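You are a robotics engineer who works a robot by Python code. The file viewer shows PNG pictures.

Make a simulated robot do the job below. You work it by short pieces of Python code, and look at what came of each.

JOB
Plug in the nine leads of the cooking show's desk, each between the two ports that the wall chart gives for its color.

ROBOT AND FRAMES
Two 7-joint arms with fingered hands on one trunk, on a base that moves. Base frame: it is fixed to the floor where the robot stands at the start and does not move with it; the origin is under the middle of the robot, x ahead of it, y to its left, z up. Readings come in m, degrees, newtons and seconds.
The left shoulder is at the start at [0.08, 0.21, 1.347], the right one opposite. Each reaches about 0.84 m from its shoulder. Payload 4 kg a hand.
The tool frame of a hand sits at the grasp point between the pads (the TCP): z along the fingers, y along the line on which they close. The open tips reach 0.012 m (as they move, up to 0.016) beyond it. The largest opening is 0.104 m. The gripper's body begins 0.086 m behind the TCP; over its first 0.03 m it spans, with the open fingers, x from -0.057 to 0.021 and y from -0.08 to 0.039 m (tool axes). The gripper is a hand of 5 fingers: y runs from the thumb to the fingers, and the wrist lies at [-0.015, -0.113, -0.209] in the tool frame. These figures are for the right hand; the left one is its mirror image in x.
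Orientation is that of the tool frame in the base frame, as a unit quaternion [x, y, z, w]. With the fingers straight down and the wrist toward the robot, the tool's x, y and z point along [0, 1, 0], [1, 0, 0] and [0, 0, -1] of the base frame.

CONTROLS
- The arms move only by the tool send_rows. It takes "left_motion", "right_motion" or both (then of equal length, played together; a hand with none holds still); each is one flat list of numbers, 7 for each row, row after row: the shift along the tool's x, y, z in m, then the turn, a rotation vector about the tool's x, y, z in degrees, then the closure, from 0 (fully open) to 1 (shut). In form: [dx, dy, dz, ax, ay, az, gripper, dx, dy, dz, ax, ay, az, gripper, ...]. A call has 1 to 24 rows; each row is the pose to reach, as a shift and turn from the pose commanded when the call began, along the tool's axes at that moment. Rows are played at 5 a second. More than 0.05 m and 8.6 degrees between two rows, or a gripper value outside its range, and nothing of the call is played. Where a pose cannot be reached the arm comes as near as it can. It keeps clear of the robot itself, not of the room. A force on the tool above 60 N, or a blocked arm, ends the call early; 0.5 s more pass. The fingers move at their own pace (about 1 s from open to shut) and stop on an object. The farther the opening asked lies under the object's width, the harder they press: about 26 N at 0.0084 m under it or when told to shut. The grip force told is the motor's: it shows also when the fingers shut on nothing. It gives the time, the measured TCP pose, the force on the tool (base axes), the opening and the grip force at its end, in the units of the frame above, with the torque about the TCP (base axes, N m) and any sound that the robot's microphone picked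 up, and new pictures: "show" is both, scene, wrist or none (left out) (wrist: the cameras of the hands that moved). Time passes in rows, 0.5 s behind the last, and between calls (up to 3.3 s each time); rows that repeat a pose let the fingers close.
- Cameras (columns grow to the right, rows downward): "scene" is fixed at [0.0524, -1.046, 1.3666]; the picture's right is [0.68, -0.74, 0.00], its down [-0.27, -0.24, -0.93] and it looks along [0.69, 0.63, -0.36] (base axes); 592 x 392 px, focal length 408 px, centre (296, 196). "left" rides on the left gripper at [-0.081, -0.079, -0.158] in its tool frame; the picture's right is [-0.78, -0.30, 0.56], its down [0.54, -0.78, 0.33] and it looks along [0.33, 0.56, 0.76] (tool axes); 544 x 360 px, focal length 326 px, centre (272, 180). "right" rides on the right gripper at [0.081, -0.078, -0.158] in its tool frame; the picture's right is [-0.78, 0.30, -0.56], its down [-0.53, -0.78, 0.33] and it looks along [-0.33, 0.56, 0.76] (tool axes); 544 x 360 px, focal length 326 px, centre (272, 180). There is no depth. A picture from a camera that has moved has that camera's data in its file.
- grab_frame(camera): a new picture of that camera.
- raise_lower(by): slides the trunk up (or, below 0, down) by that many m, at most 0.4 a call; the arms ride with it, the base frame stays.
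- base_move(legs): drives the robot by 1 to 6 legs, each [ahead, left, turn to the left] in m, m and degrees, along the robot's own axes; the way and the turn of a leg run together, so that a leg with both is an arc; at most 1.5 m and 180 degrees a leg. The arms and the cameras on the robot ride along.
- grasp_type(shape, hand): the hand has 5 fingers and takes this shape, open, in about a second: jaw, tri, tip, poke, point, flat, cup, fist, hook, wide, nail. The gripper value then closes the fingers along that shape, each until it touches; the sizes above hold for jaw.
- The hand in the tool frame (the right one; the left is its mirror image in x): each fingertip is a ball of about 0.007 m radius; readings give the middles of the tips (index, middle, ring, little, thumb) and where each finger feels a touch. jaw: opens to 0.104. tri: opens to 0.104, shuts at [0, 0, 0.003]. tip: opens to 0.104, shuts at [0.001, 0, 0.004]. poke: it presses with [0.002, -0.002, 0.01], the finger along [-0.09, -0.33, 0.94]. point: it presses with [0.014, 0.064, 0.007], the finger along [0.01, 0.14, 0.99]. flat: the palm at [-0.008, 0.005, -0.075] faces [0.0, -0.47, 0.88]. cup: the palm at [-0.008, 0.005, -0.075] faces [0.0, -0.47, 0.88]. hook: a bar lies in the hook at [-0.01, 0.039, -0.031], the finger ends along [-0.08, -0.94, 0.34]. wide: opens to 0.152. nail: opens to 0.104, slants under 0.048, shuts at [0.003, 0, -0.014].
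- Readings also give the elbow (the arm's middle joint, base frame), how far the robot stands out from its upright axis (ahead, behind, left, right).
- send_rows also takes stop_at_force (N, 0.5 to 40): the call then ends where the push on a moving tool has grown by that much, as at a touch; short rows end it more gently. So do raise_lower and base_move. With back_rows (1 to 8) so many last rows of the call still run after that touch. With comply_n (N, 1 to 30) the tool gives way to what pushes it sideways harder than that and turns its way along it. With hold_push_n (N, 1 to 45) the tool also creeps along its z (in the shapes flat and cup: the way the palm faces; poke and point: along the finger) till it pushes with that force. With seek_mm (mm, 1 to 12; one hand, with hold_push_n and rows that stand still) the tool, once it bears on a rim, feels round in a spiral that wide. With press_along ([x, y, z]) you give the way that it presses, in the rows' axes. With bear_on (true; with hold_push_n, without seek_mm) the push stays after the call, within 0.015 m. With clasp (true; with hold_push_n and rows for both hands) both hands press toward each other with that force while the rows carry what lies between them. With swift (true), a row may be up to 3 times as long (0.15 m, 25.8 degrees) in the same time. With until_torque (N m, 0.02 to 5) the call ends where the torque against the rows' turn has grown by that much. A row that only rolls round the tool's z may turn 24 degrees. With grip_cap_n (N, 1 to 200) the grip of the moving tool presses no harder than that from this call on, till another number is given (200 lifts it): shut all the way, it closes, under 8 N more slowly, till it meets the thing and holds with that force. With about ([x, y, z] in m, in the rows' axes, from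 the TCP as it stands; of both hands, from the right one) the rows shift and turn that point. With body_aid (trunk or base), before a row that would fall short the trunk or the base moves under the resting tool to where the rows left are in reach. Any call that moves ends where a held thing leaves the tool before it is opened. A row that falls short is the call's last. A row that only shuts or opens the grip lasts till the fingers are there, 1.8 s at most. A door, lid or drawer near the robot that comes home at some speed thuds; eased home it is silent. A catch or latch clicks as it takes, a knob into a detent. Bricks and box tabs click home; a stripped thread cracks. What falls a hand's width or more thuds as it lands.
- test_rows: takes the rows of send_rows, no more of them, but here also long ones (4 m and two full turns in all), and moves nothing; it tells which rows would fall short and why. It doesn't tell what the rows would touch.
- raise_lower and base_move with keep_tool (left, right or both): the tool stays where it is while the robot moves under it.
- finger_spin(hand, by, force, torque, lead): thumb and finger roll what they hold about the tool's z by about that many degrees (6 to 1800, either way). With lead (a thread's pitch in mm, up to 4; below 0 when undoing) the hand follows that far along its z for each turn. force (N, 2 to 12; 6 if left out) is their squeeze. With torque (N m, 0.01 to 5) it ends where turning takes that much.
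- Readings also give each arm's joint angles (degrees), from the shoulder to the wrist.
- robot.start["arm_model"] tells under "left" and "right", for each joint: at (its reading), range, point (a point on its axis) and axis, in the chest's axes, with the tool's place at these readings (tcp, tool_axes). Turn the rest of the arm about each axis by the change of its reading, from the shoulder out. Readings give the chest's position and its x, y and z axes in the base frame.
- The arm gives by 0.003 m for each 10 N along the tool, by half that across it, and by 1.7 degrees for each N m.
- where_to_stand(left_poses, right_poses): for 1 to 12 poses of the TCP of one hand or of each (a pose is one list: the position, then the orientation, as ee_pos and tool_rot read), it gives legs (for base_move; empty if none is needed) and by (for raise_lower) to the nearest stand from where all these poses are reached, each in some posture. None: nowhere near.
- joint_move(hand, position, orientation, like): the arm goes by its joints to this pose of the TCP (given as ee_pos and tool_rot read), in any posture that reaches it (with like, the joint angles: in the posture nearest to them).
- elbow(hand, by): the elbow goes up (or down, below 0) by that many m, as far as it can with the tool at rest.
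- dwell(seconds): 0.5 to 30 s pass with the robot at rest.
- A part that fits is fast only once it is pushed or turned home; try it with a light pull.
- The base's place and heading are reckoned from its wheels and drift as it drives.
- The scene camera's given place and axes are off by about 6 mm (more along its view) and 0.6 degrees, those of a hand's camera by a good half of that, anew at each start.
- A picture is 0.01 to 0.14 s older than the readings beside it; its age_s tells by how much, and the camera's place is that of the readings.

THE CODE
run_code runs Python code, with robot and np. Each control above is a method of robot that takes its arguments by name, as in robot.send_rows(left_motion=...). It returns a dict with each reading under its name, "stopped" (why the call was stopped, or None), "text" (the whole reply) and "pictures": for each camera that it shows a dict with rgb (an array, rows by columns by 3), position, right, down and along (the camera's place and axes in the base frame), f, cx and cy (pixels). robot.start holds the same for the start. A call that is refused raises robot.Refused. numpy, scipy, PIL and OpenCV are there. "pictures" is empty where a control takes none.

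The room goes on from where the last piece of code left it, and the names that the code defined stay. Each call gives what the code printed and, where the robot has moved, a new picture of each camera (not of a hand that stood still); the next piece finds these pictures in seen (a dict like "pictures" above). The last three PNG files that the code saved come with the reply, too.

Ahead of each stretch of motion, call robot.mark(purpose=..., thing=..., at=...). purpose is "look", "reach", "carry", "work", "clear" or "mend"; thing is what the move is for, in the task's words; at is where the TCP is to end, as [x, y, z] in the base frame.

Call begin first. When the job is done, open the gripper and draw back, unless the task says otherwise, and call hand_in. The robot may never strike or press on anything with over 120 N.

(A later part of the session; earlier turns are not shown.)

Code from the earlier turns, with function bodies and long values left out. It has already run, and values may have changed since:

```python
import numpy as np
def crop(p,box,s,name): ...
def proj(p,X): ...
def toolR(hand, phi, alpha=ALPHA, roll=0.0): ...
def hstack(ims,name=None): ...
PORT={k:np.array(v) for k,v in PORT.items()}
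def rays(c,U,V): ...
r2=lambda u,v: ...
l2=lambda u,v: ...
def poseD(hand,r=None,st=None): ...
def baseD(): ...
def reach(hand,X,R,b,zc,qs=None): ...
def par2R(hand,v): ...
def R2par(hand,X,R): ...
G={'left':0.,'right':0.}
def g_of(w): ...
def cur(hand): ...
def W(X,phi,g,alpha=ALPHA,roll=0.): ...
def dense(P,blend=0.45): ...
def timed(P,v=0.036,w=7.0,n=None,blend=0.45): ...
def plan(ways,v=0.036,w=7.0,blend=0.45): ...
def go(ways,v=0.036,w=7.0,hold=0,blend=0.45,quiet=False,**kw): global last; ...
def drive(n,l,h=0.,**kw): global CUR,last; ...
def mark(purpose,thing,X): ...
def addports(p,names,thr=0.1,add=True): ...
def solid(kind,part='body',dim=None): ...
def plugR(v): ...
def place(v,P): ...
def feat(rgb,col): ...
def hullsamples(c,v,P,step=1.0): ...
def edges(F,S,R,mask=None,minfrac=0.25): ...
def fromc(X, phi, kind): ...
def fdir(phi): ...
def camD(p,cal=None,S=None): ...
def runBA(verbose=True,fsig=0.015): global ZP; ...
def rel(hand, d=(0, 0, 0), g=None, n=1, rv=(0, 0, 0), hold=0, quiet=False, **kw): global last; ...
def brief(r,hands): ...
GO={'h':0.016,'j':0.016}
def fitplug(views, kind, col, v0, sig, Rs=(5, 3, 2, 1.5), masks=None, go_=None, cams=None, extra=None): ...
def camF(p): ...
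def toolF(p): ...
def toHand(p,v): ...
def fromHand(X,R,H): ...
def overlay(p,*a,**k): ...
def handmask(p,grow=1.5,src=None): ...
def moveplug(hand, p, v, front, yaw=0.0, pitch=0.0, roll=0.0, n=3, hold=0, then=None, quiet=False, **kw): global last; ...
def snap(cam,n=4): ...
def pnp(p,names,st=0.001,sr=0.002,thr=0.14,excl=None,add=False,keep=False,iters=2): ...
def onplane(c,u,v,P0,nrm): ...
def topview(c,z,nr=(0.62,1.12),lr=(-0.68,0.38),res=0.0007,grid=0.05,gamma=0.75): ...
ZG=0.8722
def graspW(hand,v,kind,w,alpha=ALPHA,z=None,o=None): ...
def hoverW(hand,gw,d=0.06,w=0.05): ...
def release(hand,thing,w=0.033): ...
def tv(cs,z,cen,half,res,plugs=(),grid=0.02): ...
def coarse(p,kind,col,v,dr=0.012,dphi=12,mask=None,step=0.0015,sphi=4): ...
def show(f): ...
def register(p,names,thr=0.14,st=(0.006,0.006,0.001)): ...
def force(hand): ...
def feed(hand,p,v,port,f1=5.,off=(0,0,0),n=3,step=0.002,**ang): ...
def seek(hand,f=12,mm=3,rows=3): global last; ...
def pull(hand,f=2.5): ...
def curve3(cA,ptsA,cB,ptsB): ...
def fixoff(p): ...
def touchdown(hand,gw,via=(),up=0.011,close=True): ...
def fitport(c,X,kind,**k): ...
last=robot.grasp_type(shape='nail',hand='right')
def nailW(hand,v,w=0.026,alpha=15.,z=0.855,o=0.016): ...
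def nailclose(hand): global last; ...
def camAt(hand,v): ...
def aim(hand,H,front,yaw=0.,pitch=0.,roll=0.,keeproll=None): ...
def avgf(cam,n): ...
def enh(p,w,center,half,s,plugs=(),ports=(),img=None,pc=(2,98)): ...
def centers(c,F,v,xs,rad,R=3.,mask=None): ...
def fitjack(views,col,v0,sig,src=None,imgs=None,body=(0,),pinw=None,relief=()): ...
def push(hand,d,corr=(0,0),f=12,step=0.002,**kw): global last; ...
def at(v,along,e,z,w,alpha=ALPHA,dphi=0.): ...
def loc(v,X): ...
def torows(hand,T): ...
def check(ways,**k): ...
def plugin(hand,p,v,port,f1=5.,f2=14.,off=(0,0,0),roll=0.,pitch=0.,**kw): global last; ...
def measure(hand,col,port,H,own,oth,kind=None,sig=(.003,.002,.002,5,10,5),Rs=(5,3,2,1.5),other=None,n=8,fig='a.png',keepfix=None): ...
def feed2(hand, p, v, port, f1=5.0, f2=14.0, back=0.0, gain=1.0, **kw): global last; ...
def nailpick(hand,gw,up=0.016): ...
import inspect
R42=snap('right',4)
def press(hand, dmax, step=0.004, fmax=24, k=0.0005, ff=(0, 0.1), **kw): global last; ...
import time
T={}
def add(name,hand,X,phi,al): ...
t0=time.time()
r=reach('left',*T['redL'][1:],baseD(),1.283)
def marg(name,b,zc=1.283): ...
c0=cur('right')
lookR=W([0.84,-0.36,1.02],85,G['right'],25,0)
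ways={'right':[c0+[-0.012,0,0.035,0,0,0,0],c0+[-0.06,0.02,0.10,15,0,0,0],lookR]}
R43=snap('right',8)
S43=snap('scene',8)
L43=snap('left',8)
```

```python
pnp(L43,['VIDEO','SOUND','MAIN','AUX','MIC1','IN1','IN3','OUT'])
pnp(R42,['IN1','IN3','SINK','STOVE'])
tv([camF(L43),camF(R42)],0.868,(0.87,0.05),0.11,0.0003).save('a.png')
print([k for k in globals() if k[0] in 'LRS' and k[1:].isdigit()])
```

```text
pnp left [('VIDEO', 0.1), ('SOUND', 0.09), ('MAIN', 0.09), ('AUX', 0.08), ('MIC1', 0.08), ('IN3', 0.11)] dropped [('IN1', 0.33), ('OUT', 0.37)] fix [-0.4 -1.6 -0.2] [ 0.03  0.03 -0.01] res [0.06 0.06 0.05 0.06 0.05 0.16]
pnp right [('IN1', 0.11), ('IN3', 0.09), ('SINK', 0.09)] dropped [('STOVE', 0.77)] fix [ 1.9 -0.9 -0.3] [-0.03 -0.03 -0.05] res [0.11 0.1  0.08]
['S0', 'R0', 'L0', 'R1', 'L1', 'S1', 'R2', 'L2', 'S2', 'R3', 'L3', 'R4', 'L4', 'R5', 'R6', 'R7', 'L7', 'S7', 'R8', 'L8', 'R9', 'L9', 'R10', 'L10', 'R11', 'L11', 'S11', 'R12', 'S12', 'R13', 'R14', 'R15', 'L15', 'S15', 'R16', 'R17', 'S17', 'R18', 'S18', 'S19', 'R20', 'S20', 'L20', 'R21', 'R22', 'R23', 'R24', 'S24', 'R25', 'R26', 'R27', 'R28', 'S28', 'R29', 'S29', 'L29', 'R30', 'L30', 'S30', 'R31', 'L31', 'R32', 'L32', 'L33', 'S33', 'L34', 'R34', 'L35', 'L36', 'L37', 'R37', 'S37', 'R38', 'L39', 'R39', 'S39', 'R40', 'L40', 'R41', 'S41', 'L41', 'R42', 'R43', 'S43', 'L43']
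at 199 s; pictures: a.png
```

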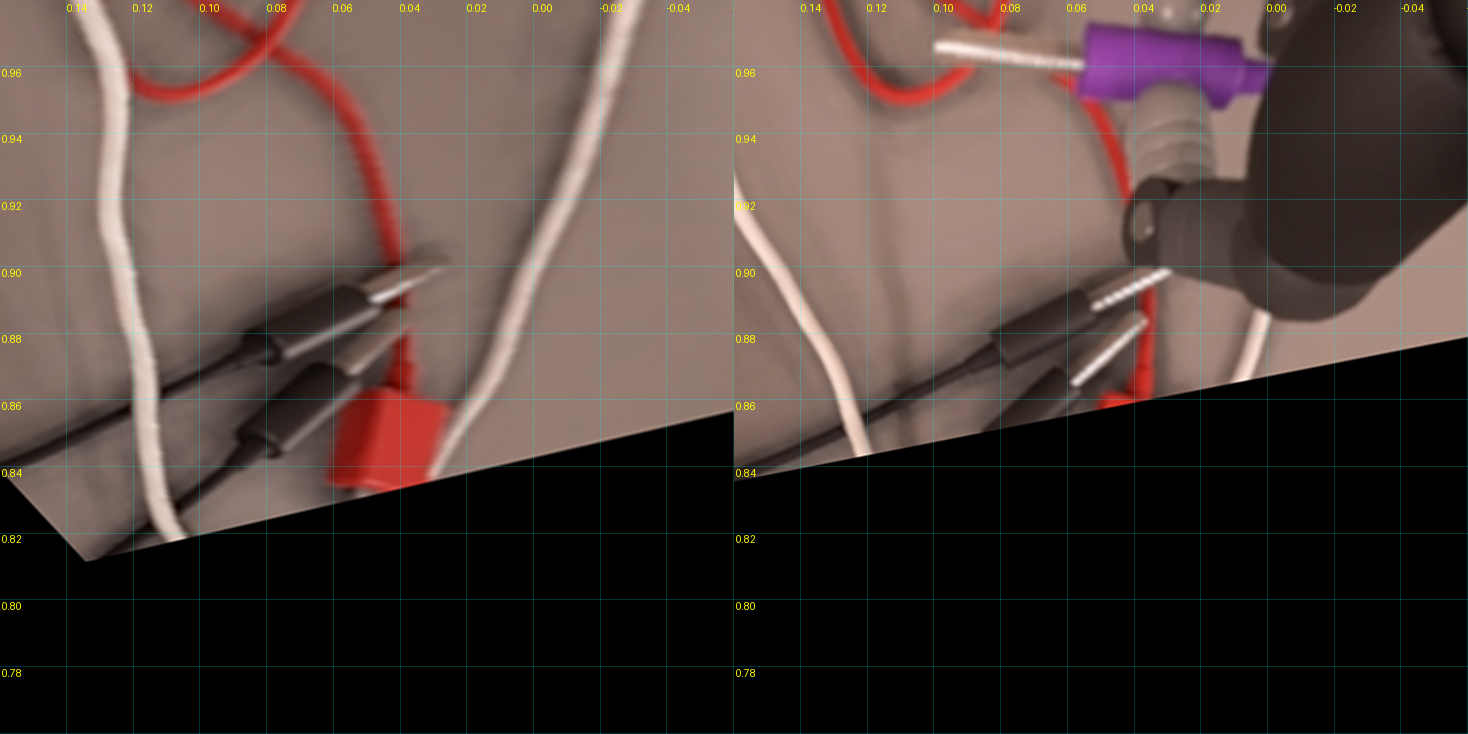

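```python
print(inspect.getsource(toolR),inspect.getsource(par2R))
obsR=W([0.95,-0.27,1.0],112,G['right'],35,-20)
for o in [obsR,W([0.93,-0.22,1.0],125,G['right'],35,-20),W([0.93,-0.18,1.0],135,G['right'],35,-25),W([0.95,-0.15,1.0],135,G['right'],40,-25)]:
    c=camAt('right',o);print(np.round(o,2),np.round(c['position'],3),[np.round(proj(c,X)).tolist() for X in ([0.85,0.04,0.866],PORT['CART'],PORT['CART']-[0.06,0,0],PORT['IN1'],PORT['OUT'],[0.73,0.13,0.866])],reach('right',o[:3],par2R('right',o),baseD(),1.283)[1:])
vr=fromc([0.848,0.044,0.8666],-190,'h')
gw=W([0.853,0.046,0.8735],-140,g_of(0.04),20)
hv=hoverW('left',gw,0.07,0.04);c=camAt('left',hv);print(hv,[np.round(proj(c,X)).tolist() for X in ([0.85,0.04,0.866],[0.73,0.13,0.866],[0.88,0.07,0.866],PORT['IN3'],PORT['OUT'])])
check({'left':[hv+[0.03,0.08,0.07,10,0,0,0],hv,gw,W([0.848,0.044,0.8735],-190,g_of(0.03),32)]})
```

```text
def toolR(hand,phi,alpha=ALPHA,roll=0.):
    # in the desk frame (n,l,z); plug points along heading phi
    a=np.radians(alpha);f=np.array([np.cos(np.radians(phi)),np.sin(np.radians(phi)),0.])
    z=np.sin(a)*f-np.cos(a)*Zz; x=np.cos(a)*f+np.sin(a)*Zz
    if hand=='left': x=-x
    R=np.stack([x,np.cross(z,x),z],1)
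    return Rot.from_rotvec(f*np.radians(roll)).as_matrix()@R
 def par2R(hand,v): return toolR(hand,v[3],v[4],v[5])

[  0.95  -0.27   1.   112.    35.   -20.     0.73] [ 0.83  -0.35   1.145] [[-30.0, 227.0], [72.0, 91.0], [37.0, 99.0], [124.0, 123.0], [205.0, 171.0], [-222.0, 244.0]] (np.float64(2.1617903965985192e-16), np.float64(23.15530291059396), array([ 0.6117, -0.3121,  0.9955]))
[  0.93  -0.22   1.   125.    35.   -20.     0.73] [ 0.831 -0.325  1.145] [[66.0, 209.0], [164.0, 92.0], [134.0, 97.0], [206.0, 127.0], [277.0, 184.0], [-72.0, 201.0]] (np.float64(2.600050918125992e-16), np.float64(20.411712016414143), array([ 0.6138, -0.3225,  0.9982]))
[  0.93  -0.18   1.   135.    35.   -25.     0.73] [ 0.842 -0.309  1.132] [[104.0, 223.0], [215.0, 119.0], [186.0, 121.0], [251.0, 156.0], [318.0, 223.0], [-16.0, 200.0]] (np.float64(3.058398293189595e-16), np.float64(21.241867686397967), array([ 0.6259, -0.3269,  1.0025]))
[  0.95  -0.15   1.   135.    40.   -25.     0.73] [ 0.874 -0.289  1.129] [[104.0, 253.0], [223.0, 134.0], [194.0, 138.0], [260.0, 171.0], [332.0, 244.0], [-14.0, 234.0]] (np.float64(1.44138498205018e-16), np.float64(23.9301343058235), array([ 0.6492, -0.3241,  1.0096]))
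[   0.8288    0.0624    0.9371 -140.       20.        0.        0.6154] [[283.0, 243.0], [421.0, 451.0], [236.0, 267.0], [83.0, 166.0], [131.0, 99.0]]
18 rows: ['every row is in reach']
at 199 s; pictures: scene
```

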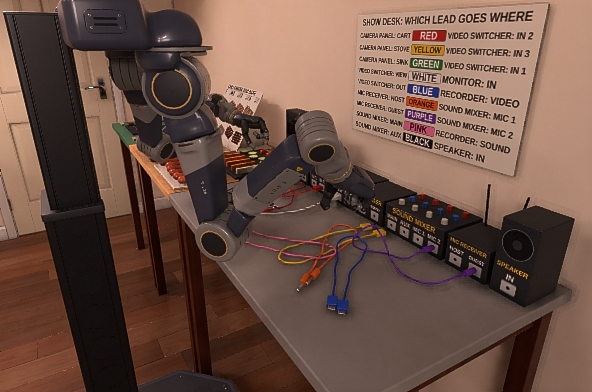

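```python
obsR=W([0.93,-0.18,1.0],135,G['right'],35,-25)
hv=hoverW('left',W([0.853,0.046,0.8735],-140,g_of(0.04),20),0.08,0.04)
ways={'left':[hv+[0.035,0.07,0.06,8,0,0,0],hv],'right':[obsR]}
mark('reach','red lead, second plug',W([0.848,0.044,0.8735],0,0))
if check(ways): go(ways,hold=1)
L44=snap('left',8);R44=snap('right',8)
pnp(L44,['IN1','IN3','OUT','VIDEO','SOUND','MAIN']);pnp(R44,['OUT','VIDEO','IN1','SINK','STOVE','CART','IN3'])
crop(L44,(0,0,544,360),2.5,'a.png');crop(R44,(0,0,544,360),2.5,'b.png')
tv([camF(L44),camF(R44)],0.868,(0.85,0.05),0.08,0.0002,grid=0.01).save('c.png')
```

```text
11 rows: ['every row is in reach']
left [   0.8267    0.065     0.9469 -140.023    19.9365   -0.1262] F [ 0.  -0.5 -0.2] M [ 0.01  0.01 -0.01] open 0.037 grip 0.2 q [ 66.  13. -63. 111.  52. -99. -28.]
right [  0.93    -0.1804   0.9976 134.7762  35.0455 -24.8389] F [-0.3 -0.2  0.4] M [-0.03  0.02  0.04] open 0.0289 grip 0.2 q [  11.   23.   15.   84.   67. -104.  -44.]
  t 202.6  
pnp left [('OUT', 0.09), ('VIDEO', 0.09), ('SOUND', 0.08), ('MAIN', 0.07)] dropped [('IN1', 2.81), ('IN3', 0.52)] fix [-0.6  0.4  0.3] [-0.01  0.01 -0.08] res [0.07 0.01 0.11 0.31]
pnp right [('IN1', 0.11), ('SINK', 0.08), ('STOVE', 0.08), ('CART', 0.07)] dropped [('OUT', 23.22), ('VIDEO', 0.01), ('IN3', 0.52)] fix [ 0.5 -0.5  0. ] [-0.01 -0.03 -0.01] res [0.15 0.13 0.07 0.23]
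at 203 s; pictures: scene, right, left, a.png, b.png, c.png
```

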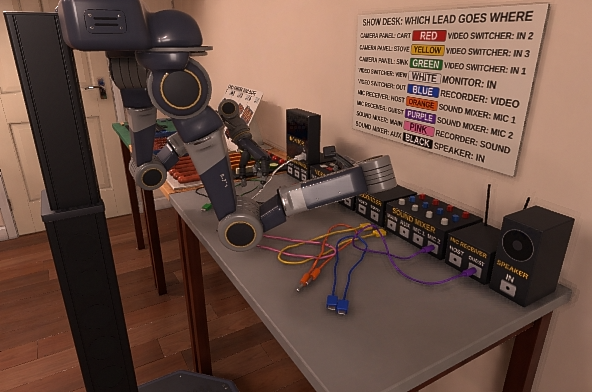

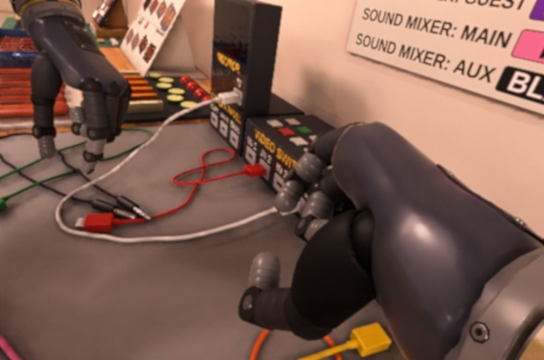

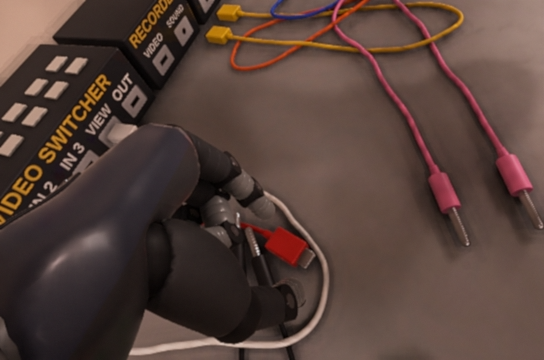

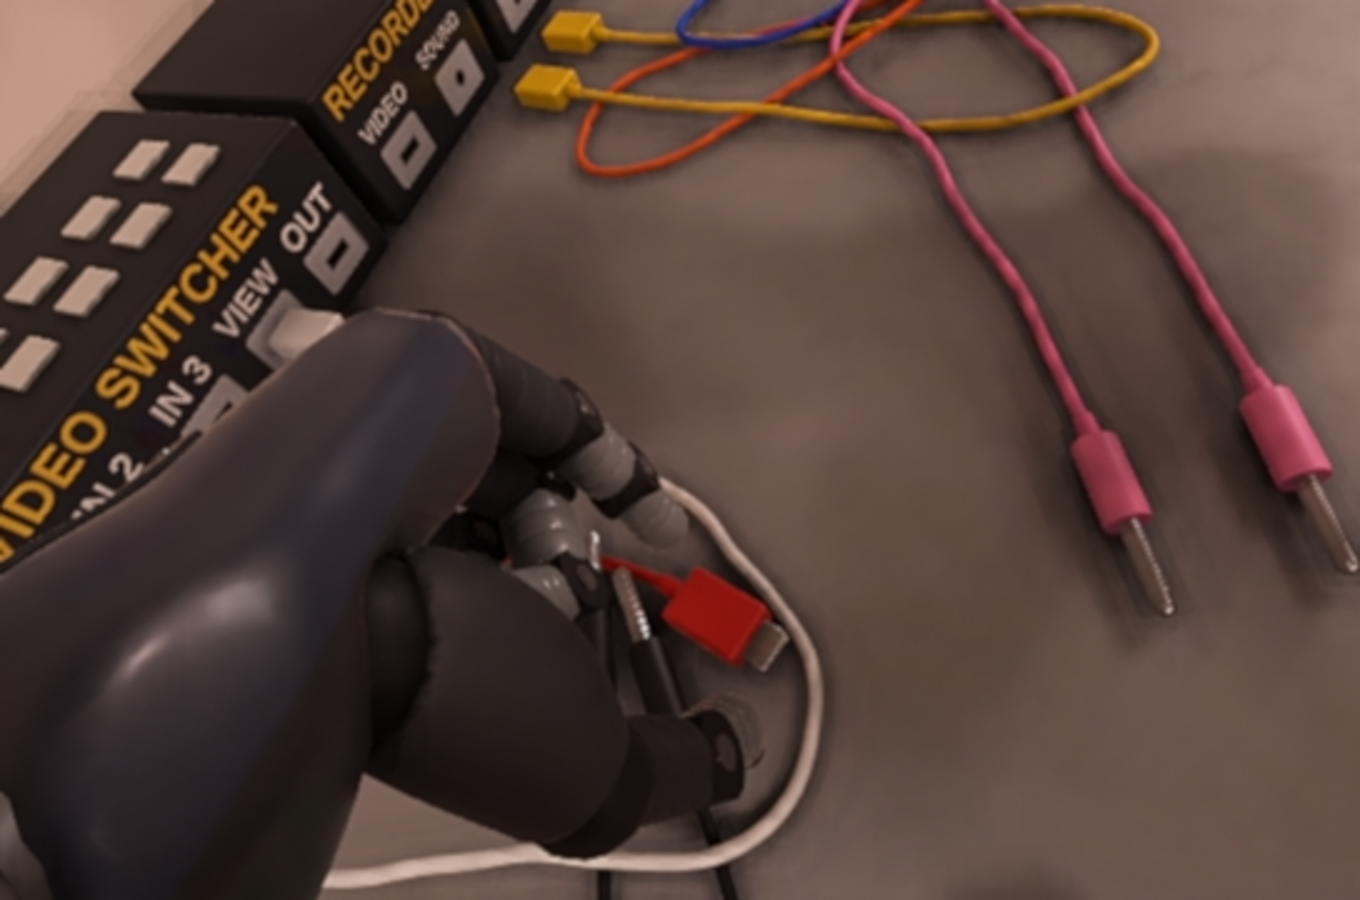

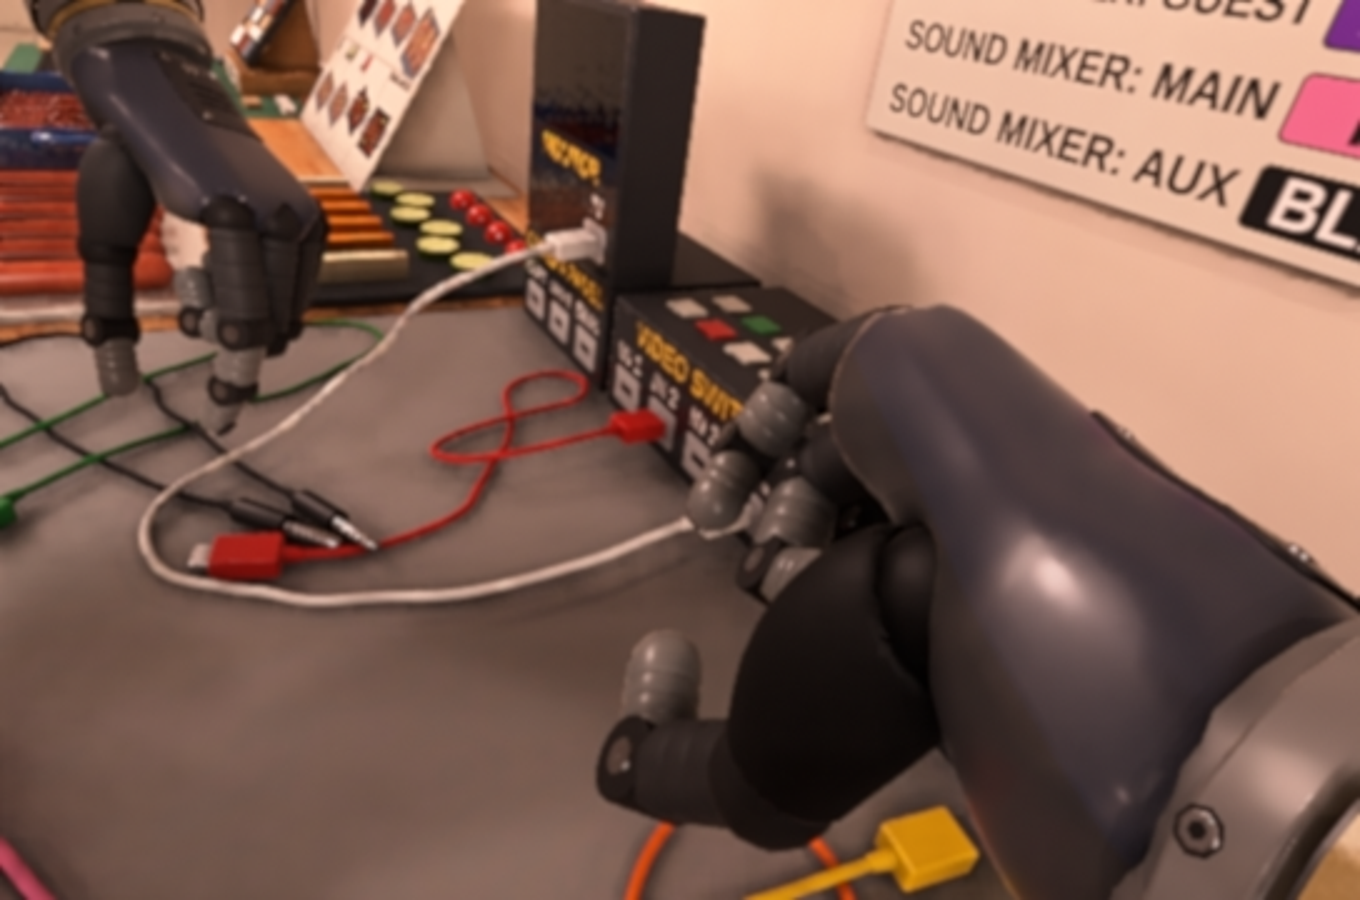

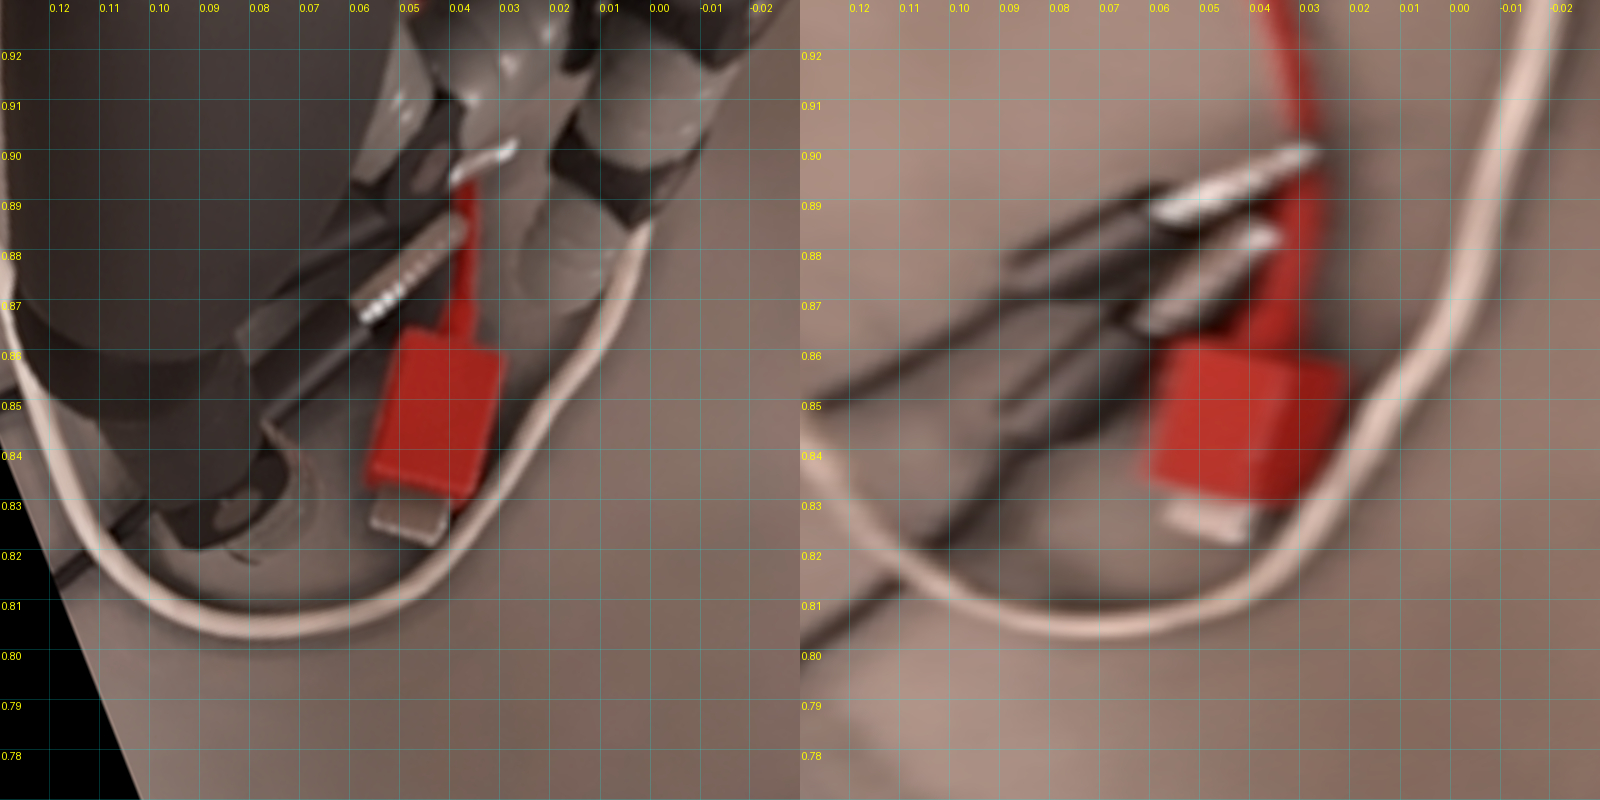

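```python
f44=fitplug([L44,R44],'h','red',[0.831,0.046,0.8666,-192,0,0],[.002,.002,.0004,4,1,1],masks=[handmask(L44),handmask(R44)]);show(f44)
vr=f44['v'];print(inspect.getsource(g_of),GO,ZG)
cr=vr[:3]-0.015*fdir(vr[3]);print(cr)
def tipW(c,phi,w,al,z,roll=0.):
    # pose that puts the middle between the fingertips (shape tip) over c
    X=np.array(c,float)-0.0033*np.sin(np.radians(al))*fdir(phi)+toolR('left',phi,al)[:,1]*0.0;X[2]=z;return W(X,phi,g_of(w),al,roll)
land=tipW(cr+[0.0015,0,0],vr[3]+36,0.034,20,0.8725);print(land)
R_=par2R('left',land);tp=np.array(last['left_fingertips']);print('tips at landing',land[:3]+R_@(tp[0]-[0,0.0015,0]),land[:3]+R_@(tp[4]+[0,0.0015,0]),tp[0],tp[4])
hstack([overlay(L44,[('h',vr)],center=cr,half=(50,40),s=8,pts=f44['pts'][0]),overlay(R44,[('h',vr)],center=cr,half=(50,40),s=8,pts=f44['pts'][1])],'a.png')
```

```text
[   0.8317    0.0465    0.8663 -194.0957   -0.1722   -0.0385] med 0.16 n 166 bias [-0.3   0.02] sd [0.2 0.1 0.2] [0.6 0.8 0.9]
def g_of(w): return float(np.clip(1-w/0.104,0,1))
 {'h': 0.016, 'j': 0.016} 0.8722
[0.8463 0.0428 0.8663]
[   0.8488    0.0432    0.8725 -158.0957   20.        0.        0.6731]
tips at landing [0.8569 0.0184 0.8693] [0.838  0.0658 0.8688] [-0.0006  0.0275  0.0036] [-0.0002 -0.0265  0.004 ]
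at 203 s; pictures: a.png
```

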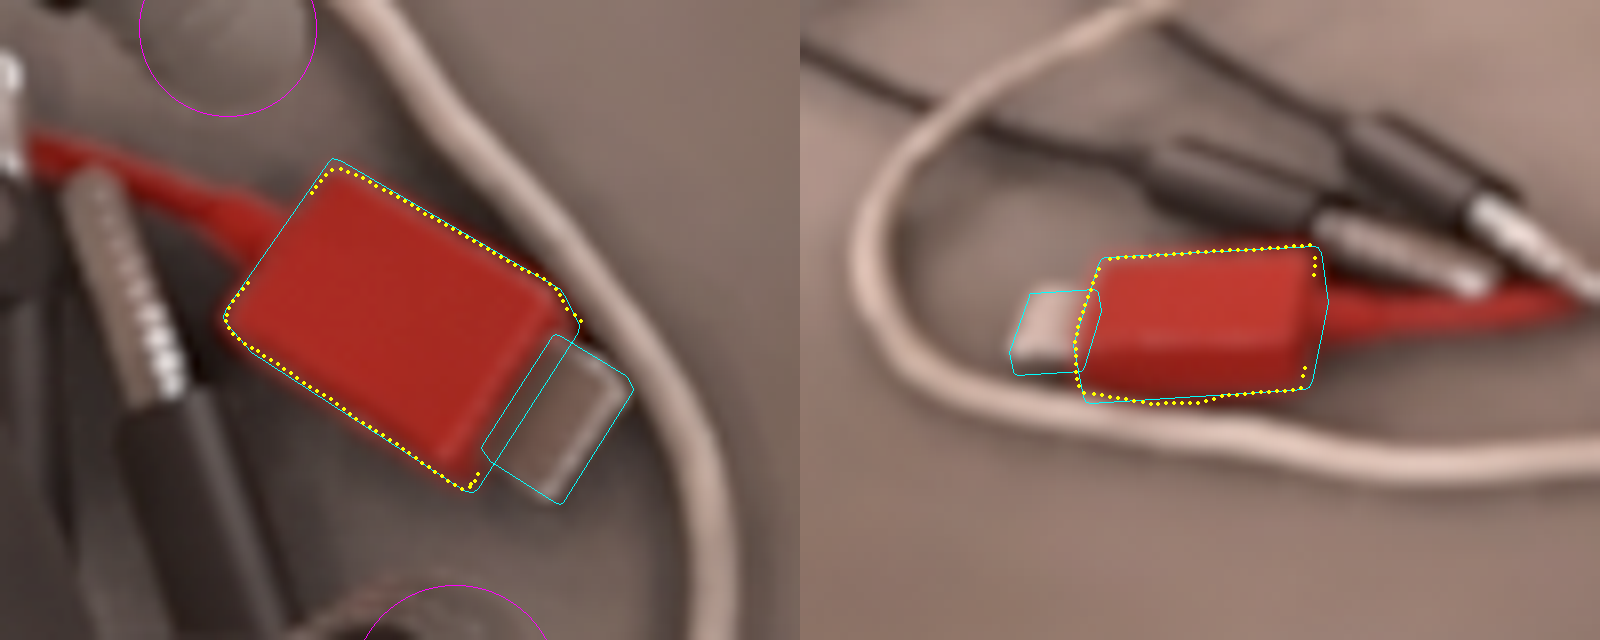

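```python
land=tipW(cr+[0.0012,0.0005,0],vr[3]+35,0.031,20,0.8725)
ok=touchdown('left',land,close=False,up=0.014)
print(ok,last['left_opening'],last['left_touch'] if 'left_touch' in last else None)
L45=snap('left',6);R45=snap('right',6);pnp(R45,['IN1','SINK','STOVE','CART'])
hstack([overlay(L45,[('h',vr)],center=cr,half=(66,50),s=6),overlay(R45,[('h',vr)],center=cr,half=(50,38),s=8)],'a.png')
```

```text
down [-0.0007  0.0012  0.0003  0.1358  0.0608  0.1513] F [-0.7  1.2  1.7] stopped
True 0.0308 [None, None, None, None, [0.0062, -0.0259, 0.0111]]
pnp right [('IN1', 0.1), ('SINK', 0.08), ('STOVE', 0.08), ('CART', 0.07)] dropped [] fix [ 0.5 -0.5  0. ] [-0.02 -0.02 -0.02] res [0.13 0.1  0.09 0.23]
at 206 s; pictures: scene, left, a.png
```

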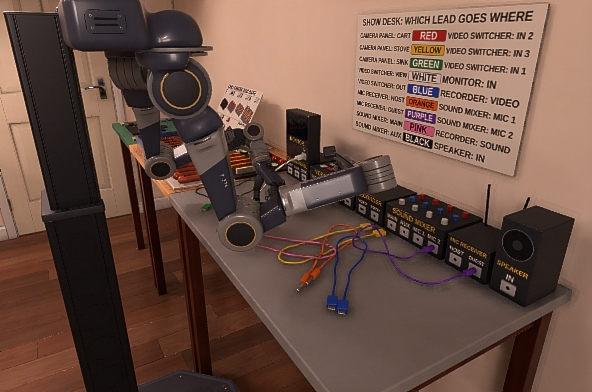

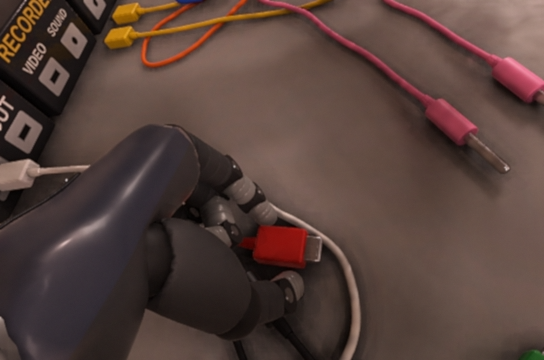

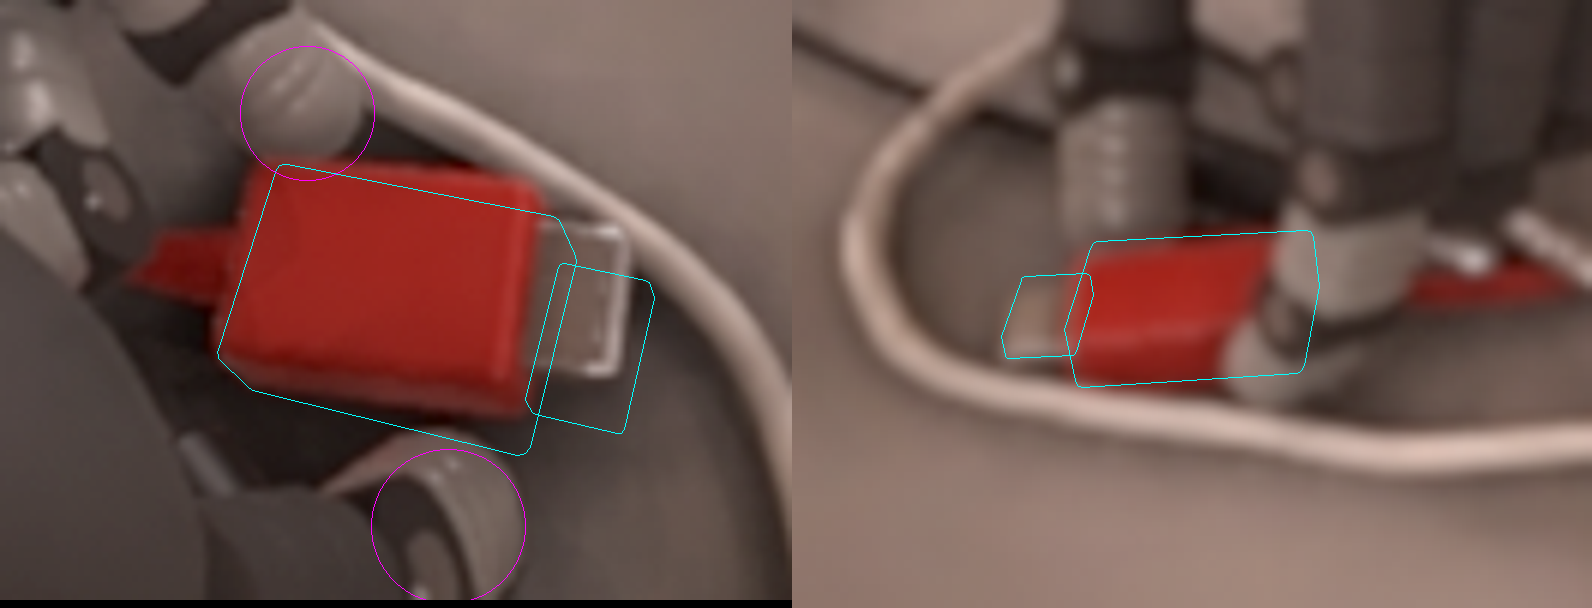

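```python
f45=fitplug([L45],'h','red',[0.832,0.043,0.8664,-186,0,0],[.002,.002,.0002,4,.5,.5]);show(f45)
vr=f45['v'];cr=vr[:3]-0.0155*fdir(vr[3])
c0=cur('left');gw=tipW(cr,vr[3],0.027,32,0.8738);print(c0,gw)
mid=(c0+gw)/2;mid[2]=0.8735
go({'left':[mid,gw]},v=0.01,w=6,stop_at_force=4)
L46=snap('left',6)
f46=fitplug([L46],'h','red',vr,[.002,.002,.0002,5,.5,.5]);show(f46);print(toHand(L46,f46['v'])[0])
R45=snap('right',6);pnp(R45,['IN1','SINK','STOVE','CART'])
hstack([overlay(L46,[('h',f46['v'])],center=cr,half=(66,50),s=6),overlay(R45,[('h',f46['v'])],center=cr,half=(50,38),s=8)],'a.png')
```

```text
[   0.8346    0.0424    0.8664 -188.138    -0.014     0.0006] med 0.1 n 98 bias [0.16] sd [0.1 0.1 0.2] [0.5 0.5 0.5]
[   0.8478    0.0449    0.8728 -158.9599   20.0608    0.1513    0.7019] [   0.8517    0.04      0.8738 -188.138    32.        0.        0.7404]
left [   0.8538    0.04      0.8742 -188.1963   31.9012   -0.0461] F [-0.5 -0.3  0.5] M [ 0.01  0.   -0.01] open 0.0276 grip 0.0 q [  26.   43.  -62.   60.   81. -101.  -61.]
  t 208.2  
[   0.8308    0.0366    0.8664 -176.5837    0.0601    0.0147] med 0.14 n 131 bias [-0.28] sd [0.1 0.1 0.2] [0.5 0.5 0.5]
[-0.014   0.0058  0.0169]
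pnp right [('IN1', 0.1), ('SINK', 0.08), ('STOVE', 0.09), ('CART', 0.07)] dropped [] fix [ 0.5 -0.5  0. ] [-0.02 -0.03 -0.02] res [0.16 0.14 0.08 0.19]
at 208 s; pictures: scene, left, a.png
```

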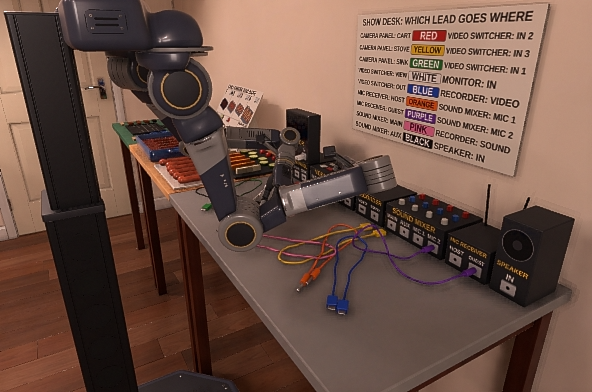

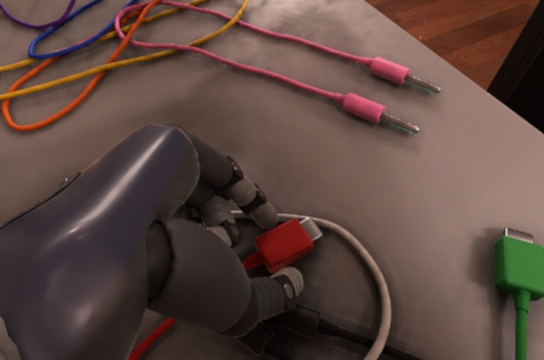

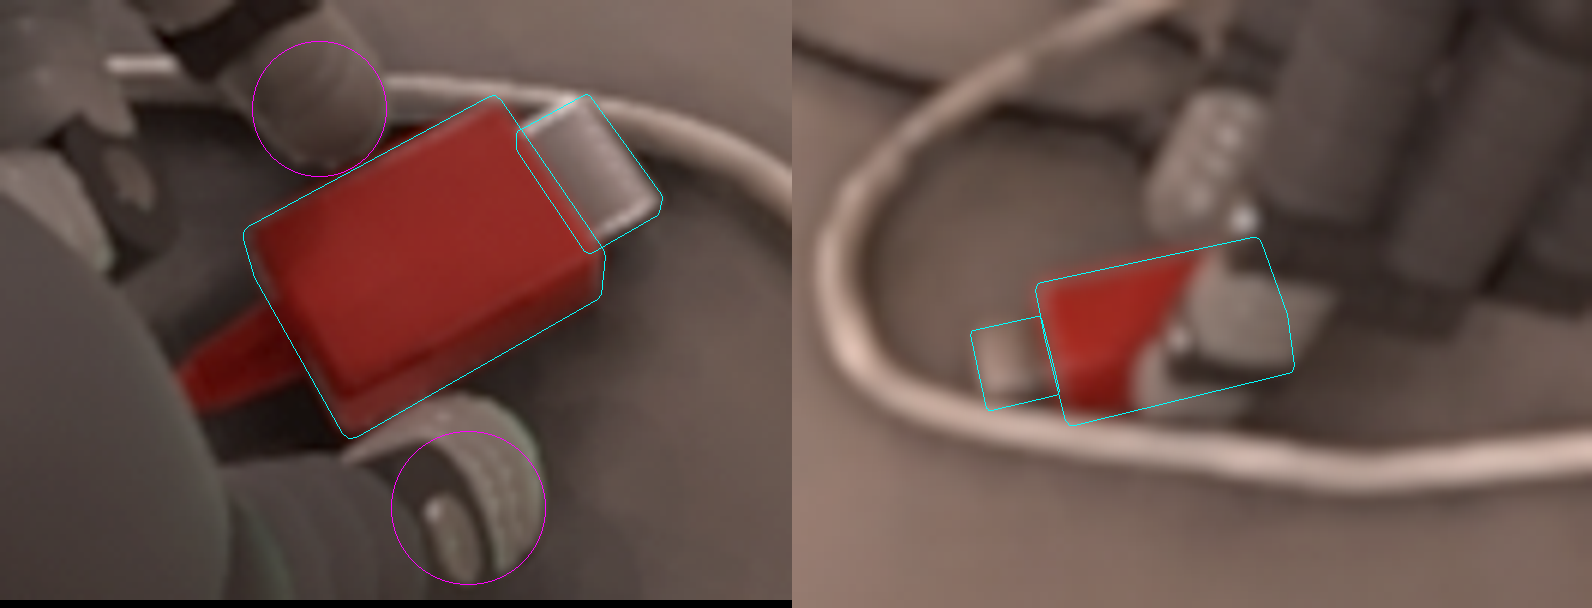

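```python
vr=f46['v'];X,R=toolF(L46);off=X-poseD('left')[0];print(off)
gw=tipW(vr[:3]-0.0155*fdir(vr[3]),vr[3]-1,0.027,32,0.8730);gw[6]=G['left'];print(gw)
go({'left':[gw]},v=0.005,w=6,stop_at_force=3)
L46=snap('left',6)
f46=fitplug([L46],'h','red',vr,[.002,.002,.0002,5,.5,.5]);show(f46);print(toHand(L46,f46['v'])[0],toolF(L46)[0])
overlay(L46,[('h',f46['v'])],center=cr,half=(66,50),s=6).save('a.png')
```

```text
[-0.0015 -0.0006 -0.0008]
[   0.8481    0.0376    0.873  -177.5837   32.        0.        0.7404]
left [   0.8473    0.0358    0.8729 -177.6589   32.0821   -0.0066] F [0.2 0.7 0.7] M [-0.01  0.02  0.01] open 0.0279 grip 0.1 q [ 33.  37. -61.  67.  78. -97. -54.]
  t 209.3  
[   0.8322    0.0346    0.8665 -174.3199    0.265     0.0169] med 0.26 n 143 bias [-0.36] sd [0.1 0.1 0.2] [0.4 0.5 0.5]
[-0.0097  0.0011  0.0131] [0.8474 0.0364 0.8724]
at 209 s; pictures: scene, left, a.png
```

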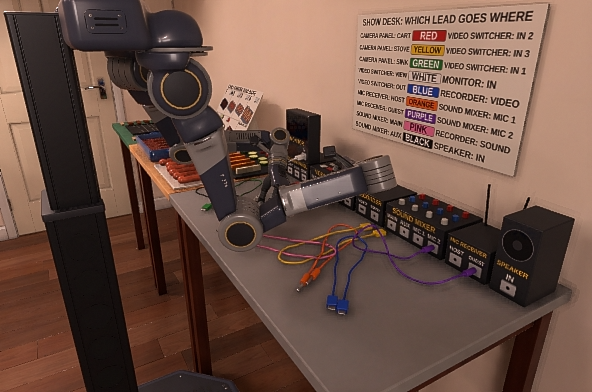

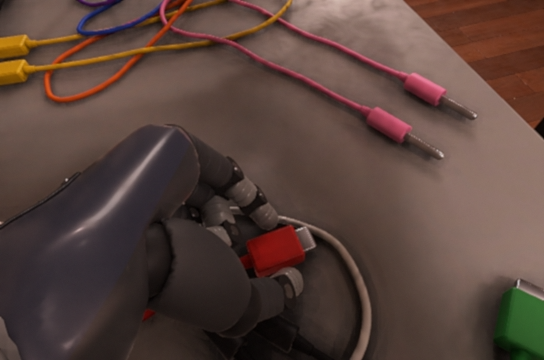

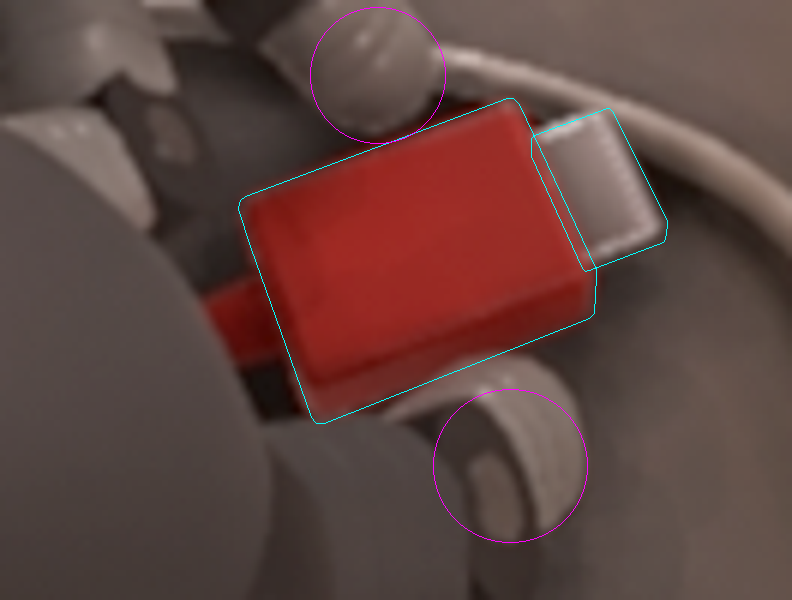

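```python
rel('left',(0.0015,0,0.0003),g=1.0,hold=1,grip_cap_n=200);print(last['left_fingertips'][0],last['left_fingertips'][4])
L47=snap('left',6)
f47=fitplug([L47],'h','red',f46['v'],[.002,.002,.0005,5,2,2]);show(f47);H=toHand(L47,f47['v']);print(H[0])
overlay(L47,[('h',f47['v'])],center=cr,half=(66,50),s=6).save('a.png')
```

```text
left [   0.8479    0.0362    0.8725 -177.6943   31.9873   -0.1302] F [0.  0.3 1.1] M [-0.02 -0.01  0.04] open 0.0189 grip 16.6 q [ 33.  38. -61.  67.  78. -97. -54.]
  t 210.2  {'left_touch': [[-0.0006, 0.0106, 0.0047], None, None, None, [-0.0004, -0.012, 0.0015]]}
[0.0001, 0.0144, 0.0042] [0.0009, -0.0171, 0.0036]
[   0.8335    0.0346    0.8665 -175.3493    0.6416    0.0613] med 0.08 n 85 bias [-0.44] sd [0.1 0.2 0.5] [0.5 1.3 1.8]
[-0.011   0.0008  0.0124]
at 211 s; pictures: scene, left, a.png
```

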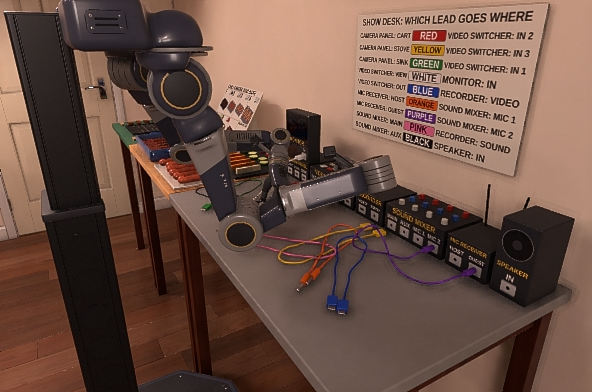

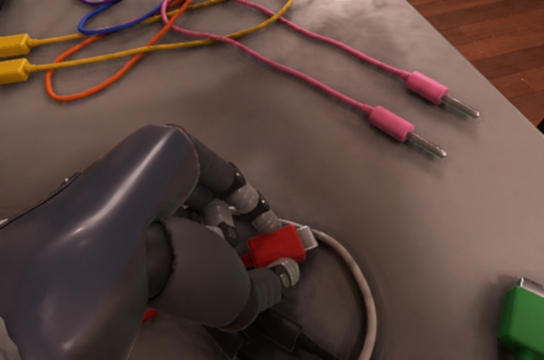

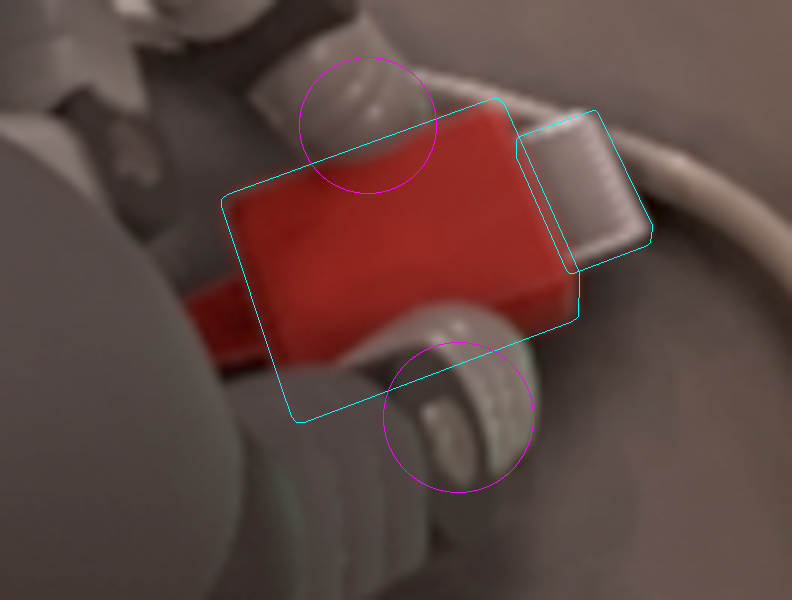

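```python
pre=aim('left',H,PORT['CART']-[0.024,0,0]);print(pre,camAt('left',pre)['position'])
c0=cur('left')
w1=c0+[0,-0.008,0.010,0,0,0,0];w2=c0+[0,-0.03,0.022,0,0,0,0];w3=W([0.86,0.03,0.975],-150,1,32)
w4=W([0.90,0.20,1.0],-70,1,32);w5=W([0.97,0.285,0.94],-8,1,33)
print(check({'left':[w1,w2,w3,w4,w5,pre]}))
mark('carry','red lead plug to CAMERA PANEL CART',pre)
go({'left':[w1,w2,w3]},v=0.016)
L48=snap('left',6);R48=snap('right',6);pnp(R48,['IN1','SINK','STOVE','CART'])
f48=fitplug([L48,R48],'h','red',fromHand(*toolF(L48),H),[.002,.002,.002,4,8,4],masks=[handmask(L48),handmask(R48,0.3,L48)]);show(f48);print(fromHand(*toolF(L48),H))
hstack([overlay(L48,[('h',f48['v'])],center=f48['v'][:3],half=(66,50),s=6),overlay(R48,[('h',f48['v'])],center=f48['v'][:3],half=(50,38),s=8)],'a.png');crop(R48,(0,0,544,360),2.5,'b.png')
```

```text
[ 1.0451  0.2929  0.889  -2.1588 31.3748 -0.1725  1.    ] [1.0314 0.2196 1.0671]
29 rows: ['every row is in reach']
True
left [   0.8609    0.0315    0.9753 -149.616    31.8885   -0.1582] F [0.2 0.4 0.5] M [ 0.   -0.01  0.01] open 0.0167 grip 11.4 q [ 45.  34. -56.  93.  75. -95. -20.]
  t 213.0  {'left_touch': [[0.0003, 0.0099, 0.0048], None, None, None, [0.0003, -0.0119, 0.0017]]}
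pnp right [('IN1', 0.1), ('SINK', 0.08), ('STOVE', 0.08), ('CART', 0.07)] dropped [] fix [ 0.5 -0.4  0. ] [-0.02 -0.03 -0.01] res [0.14 0.14 0.09 0.19]
[   0.8467    0.0217    0.9708 -148.6127    3.4424    2.537 ] med 0.13 n 113 bias [-0.51  0.03] sd [0.1 0.1 0.2] [0.6 1.3 2.2]
[   0.8471    0.0215    0.9701 -147.7106    0.6526    0.1055]
at 213 s; pictures: scene, left, a.png, b.png
```

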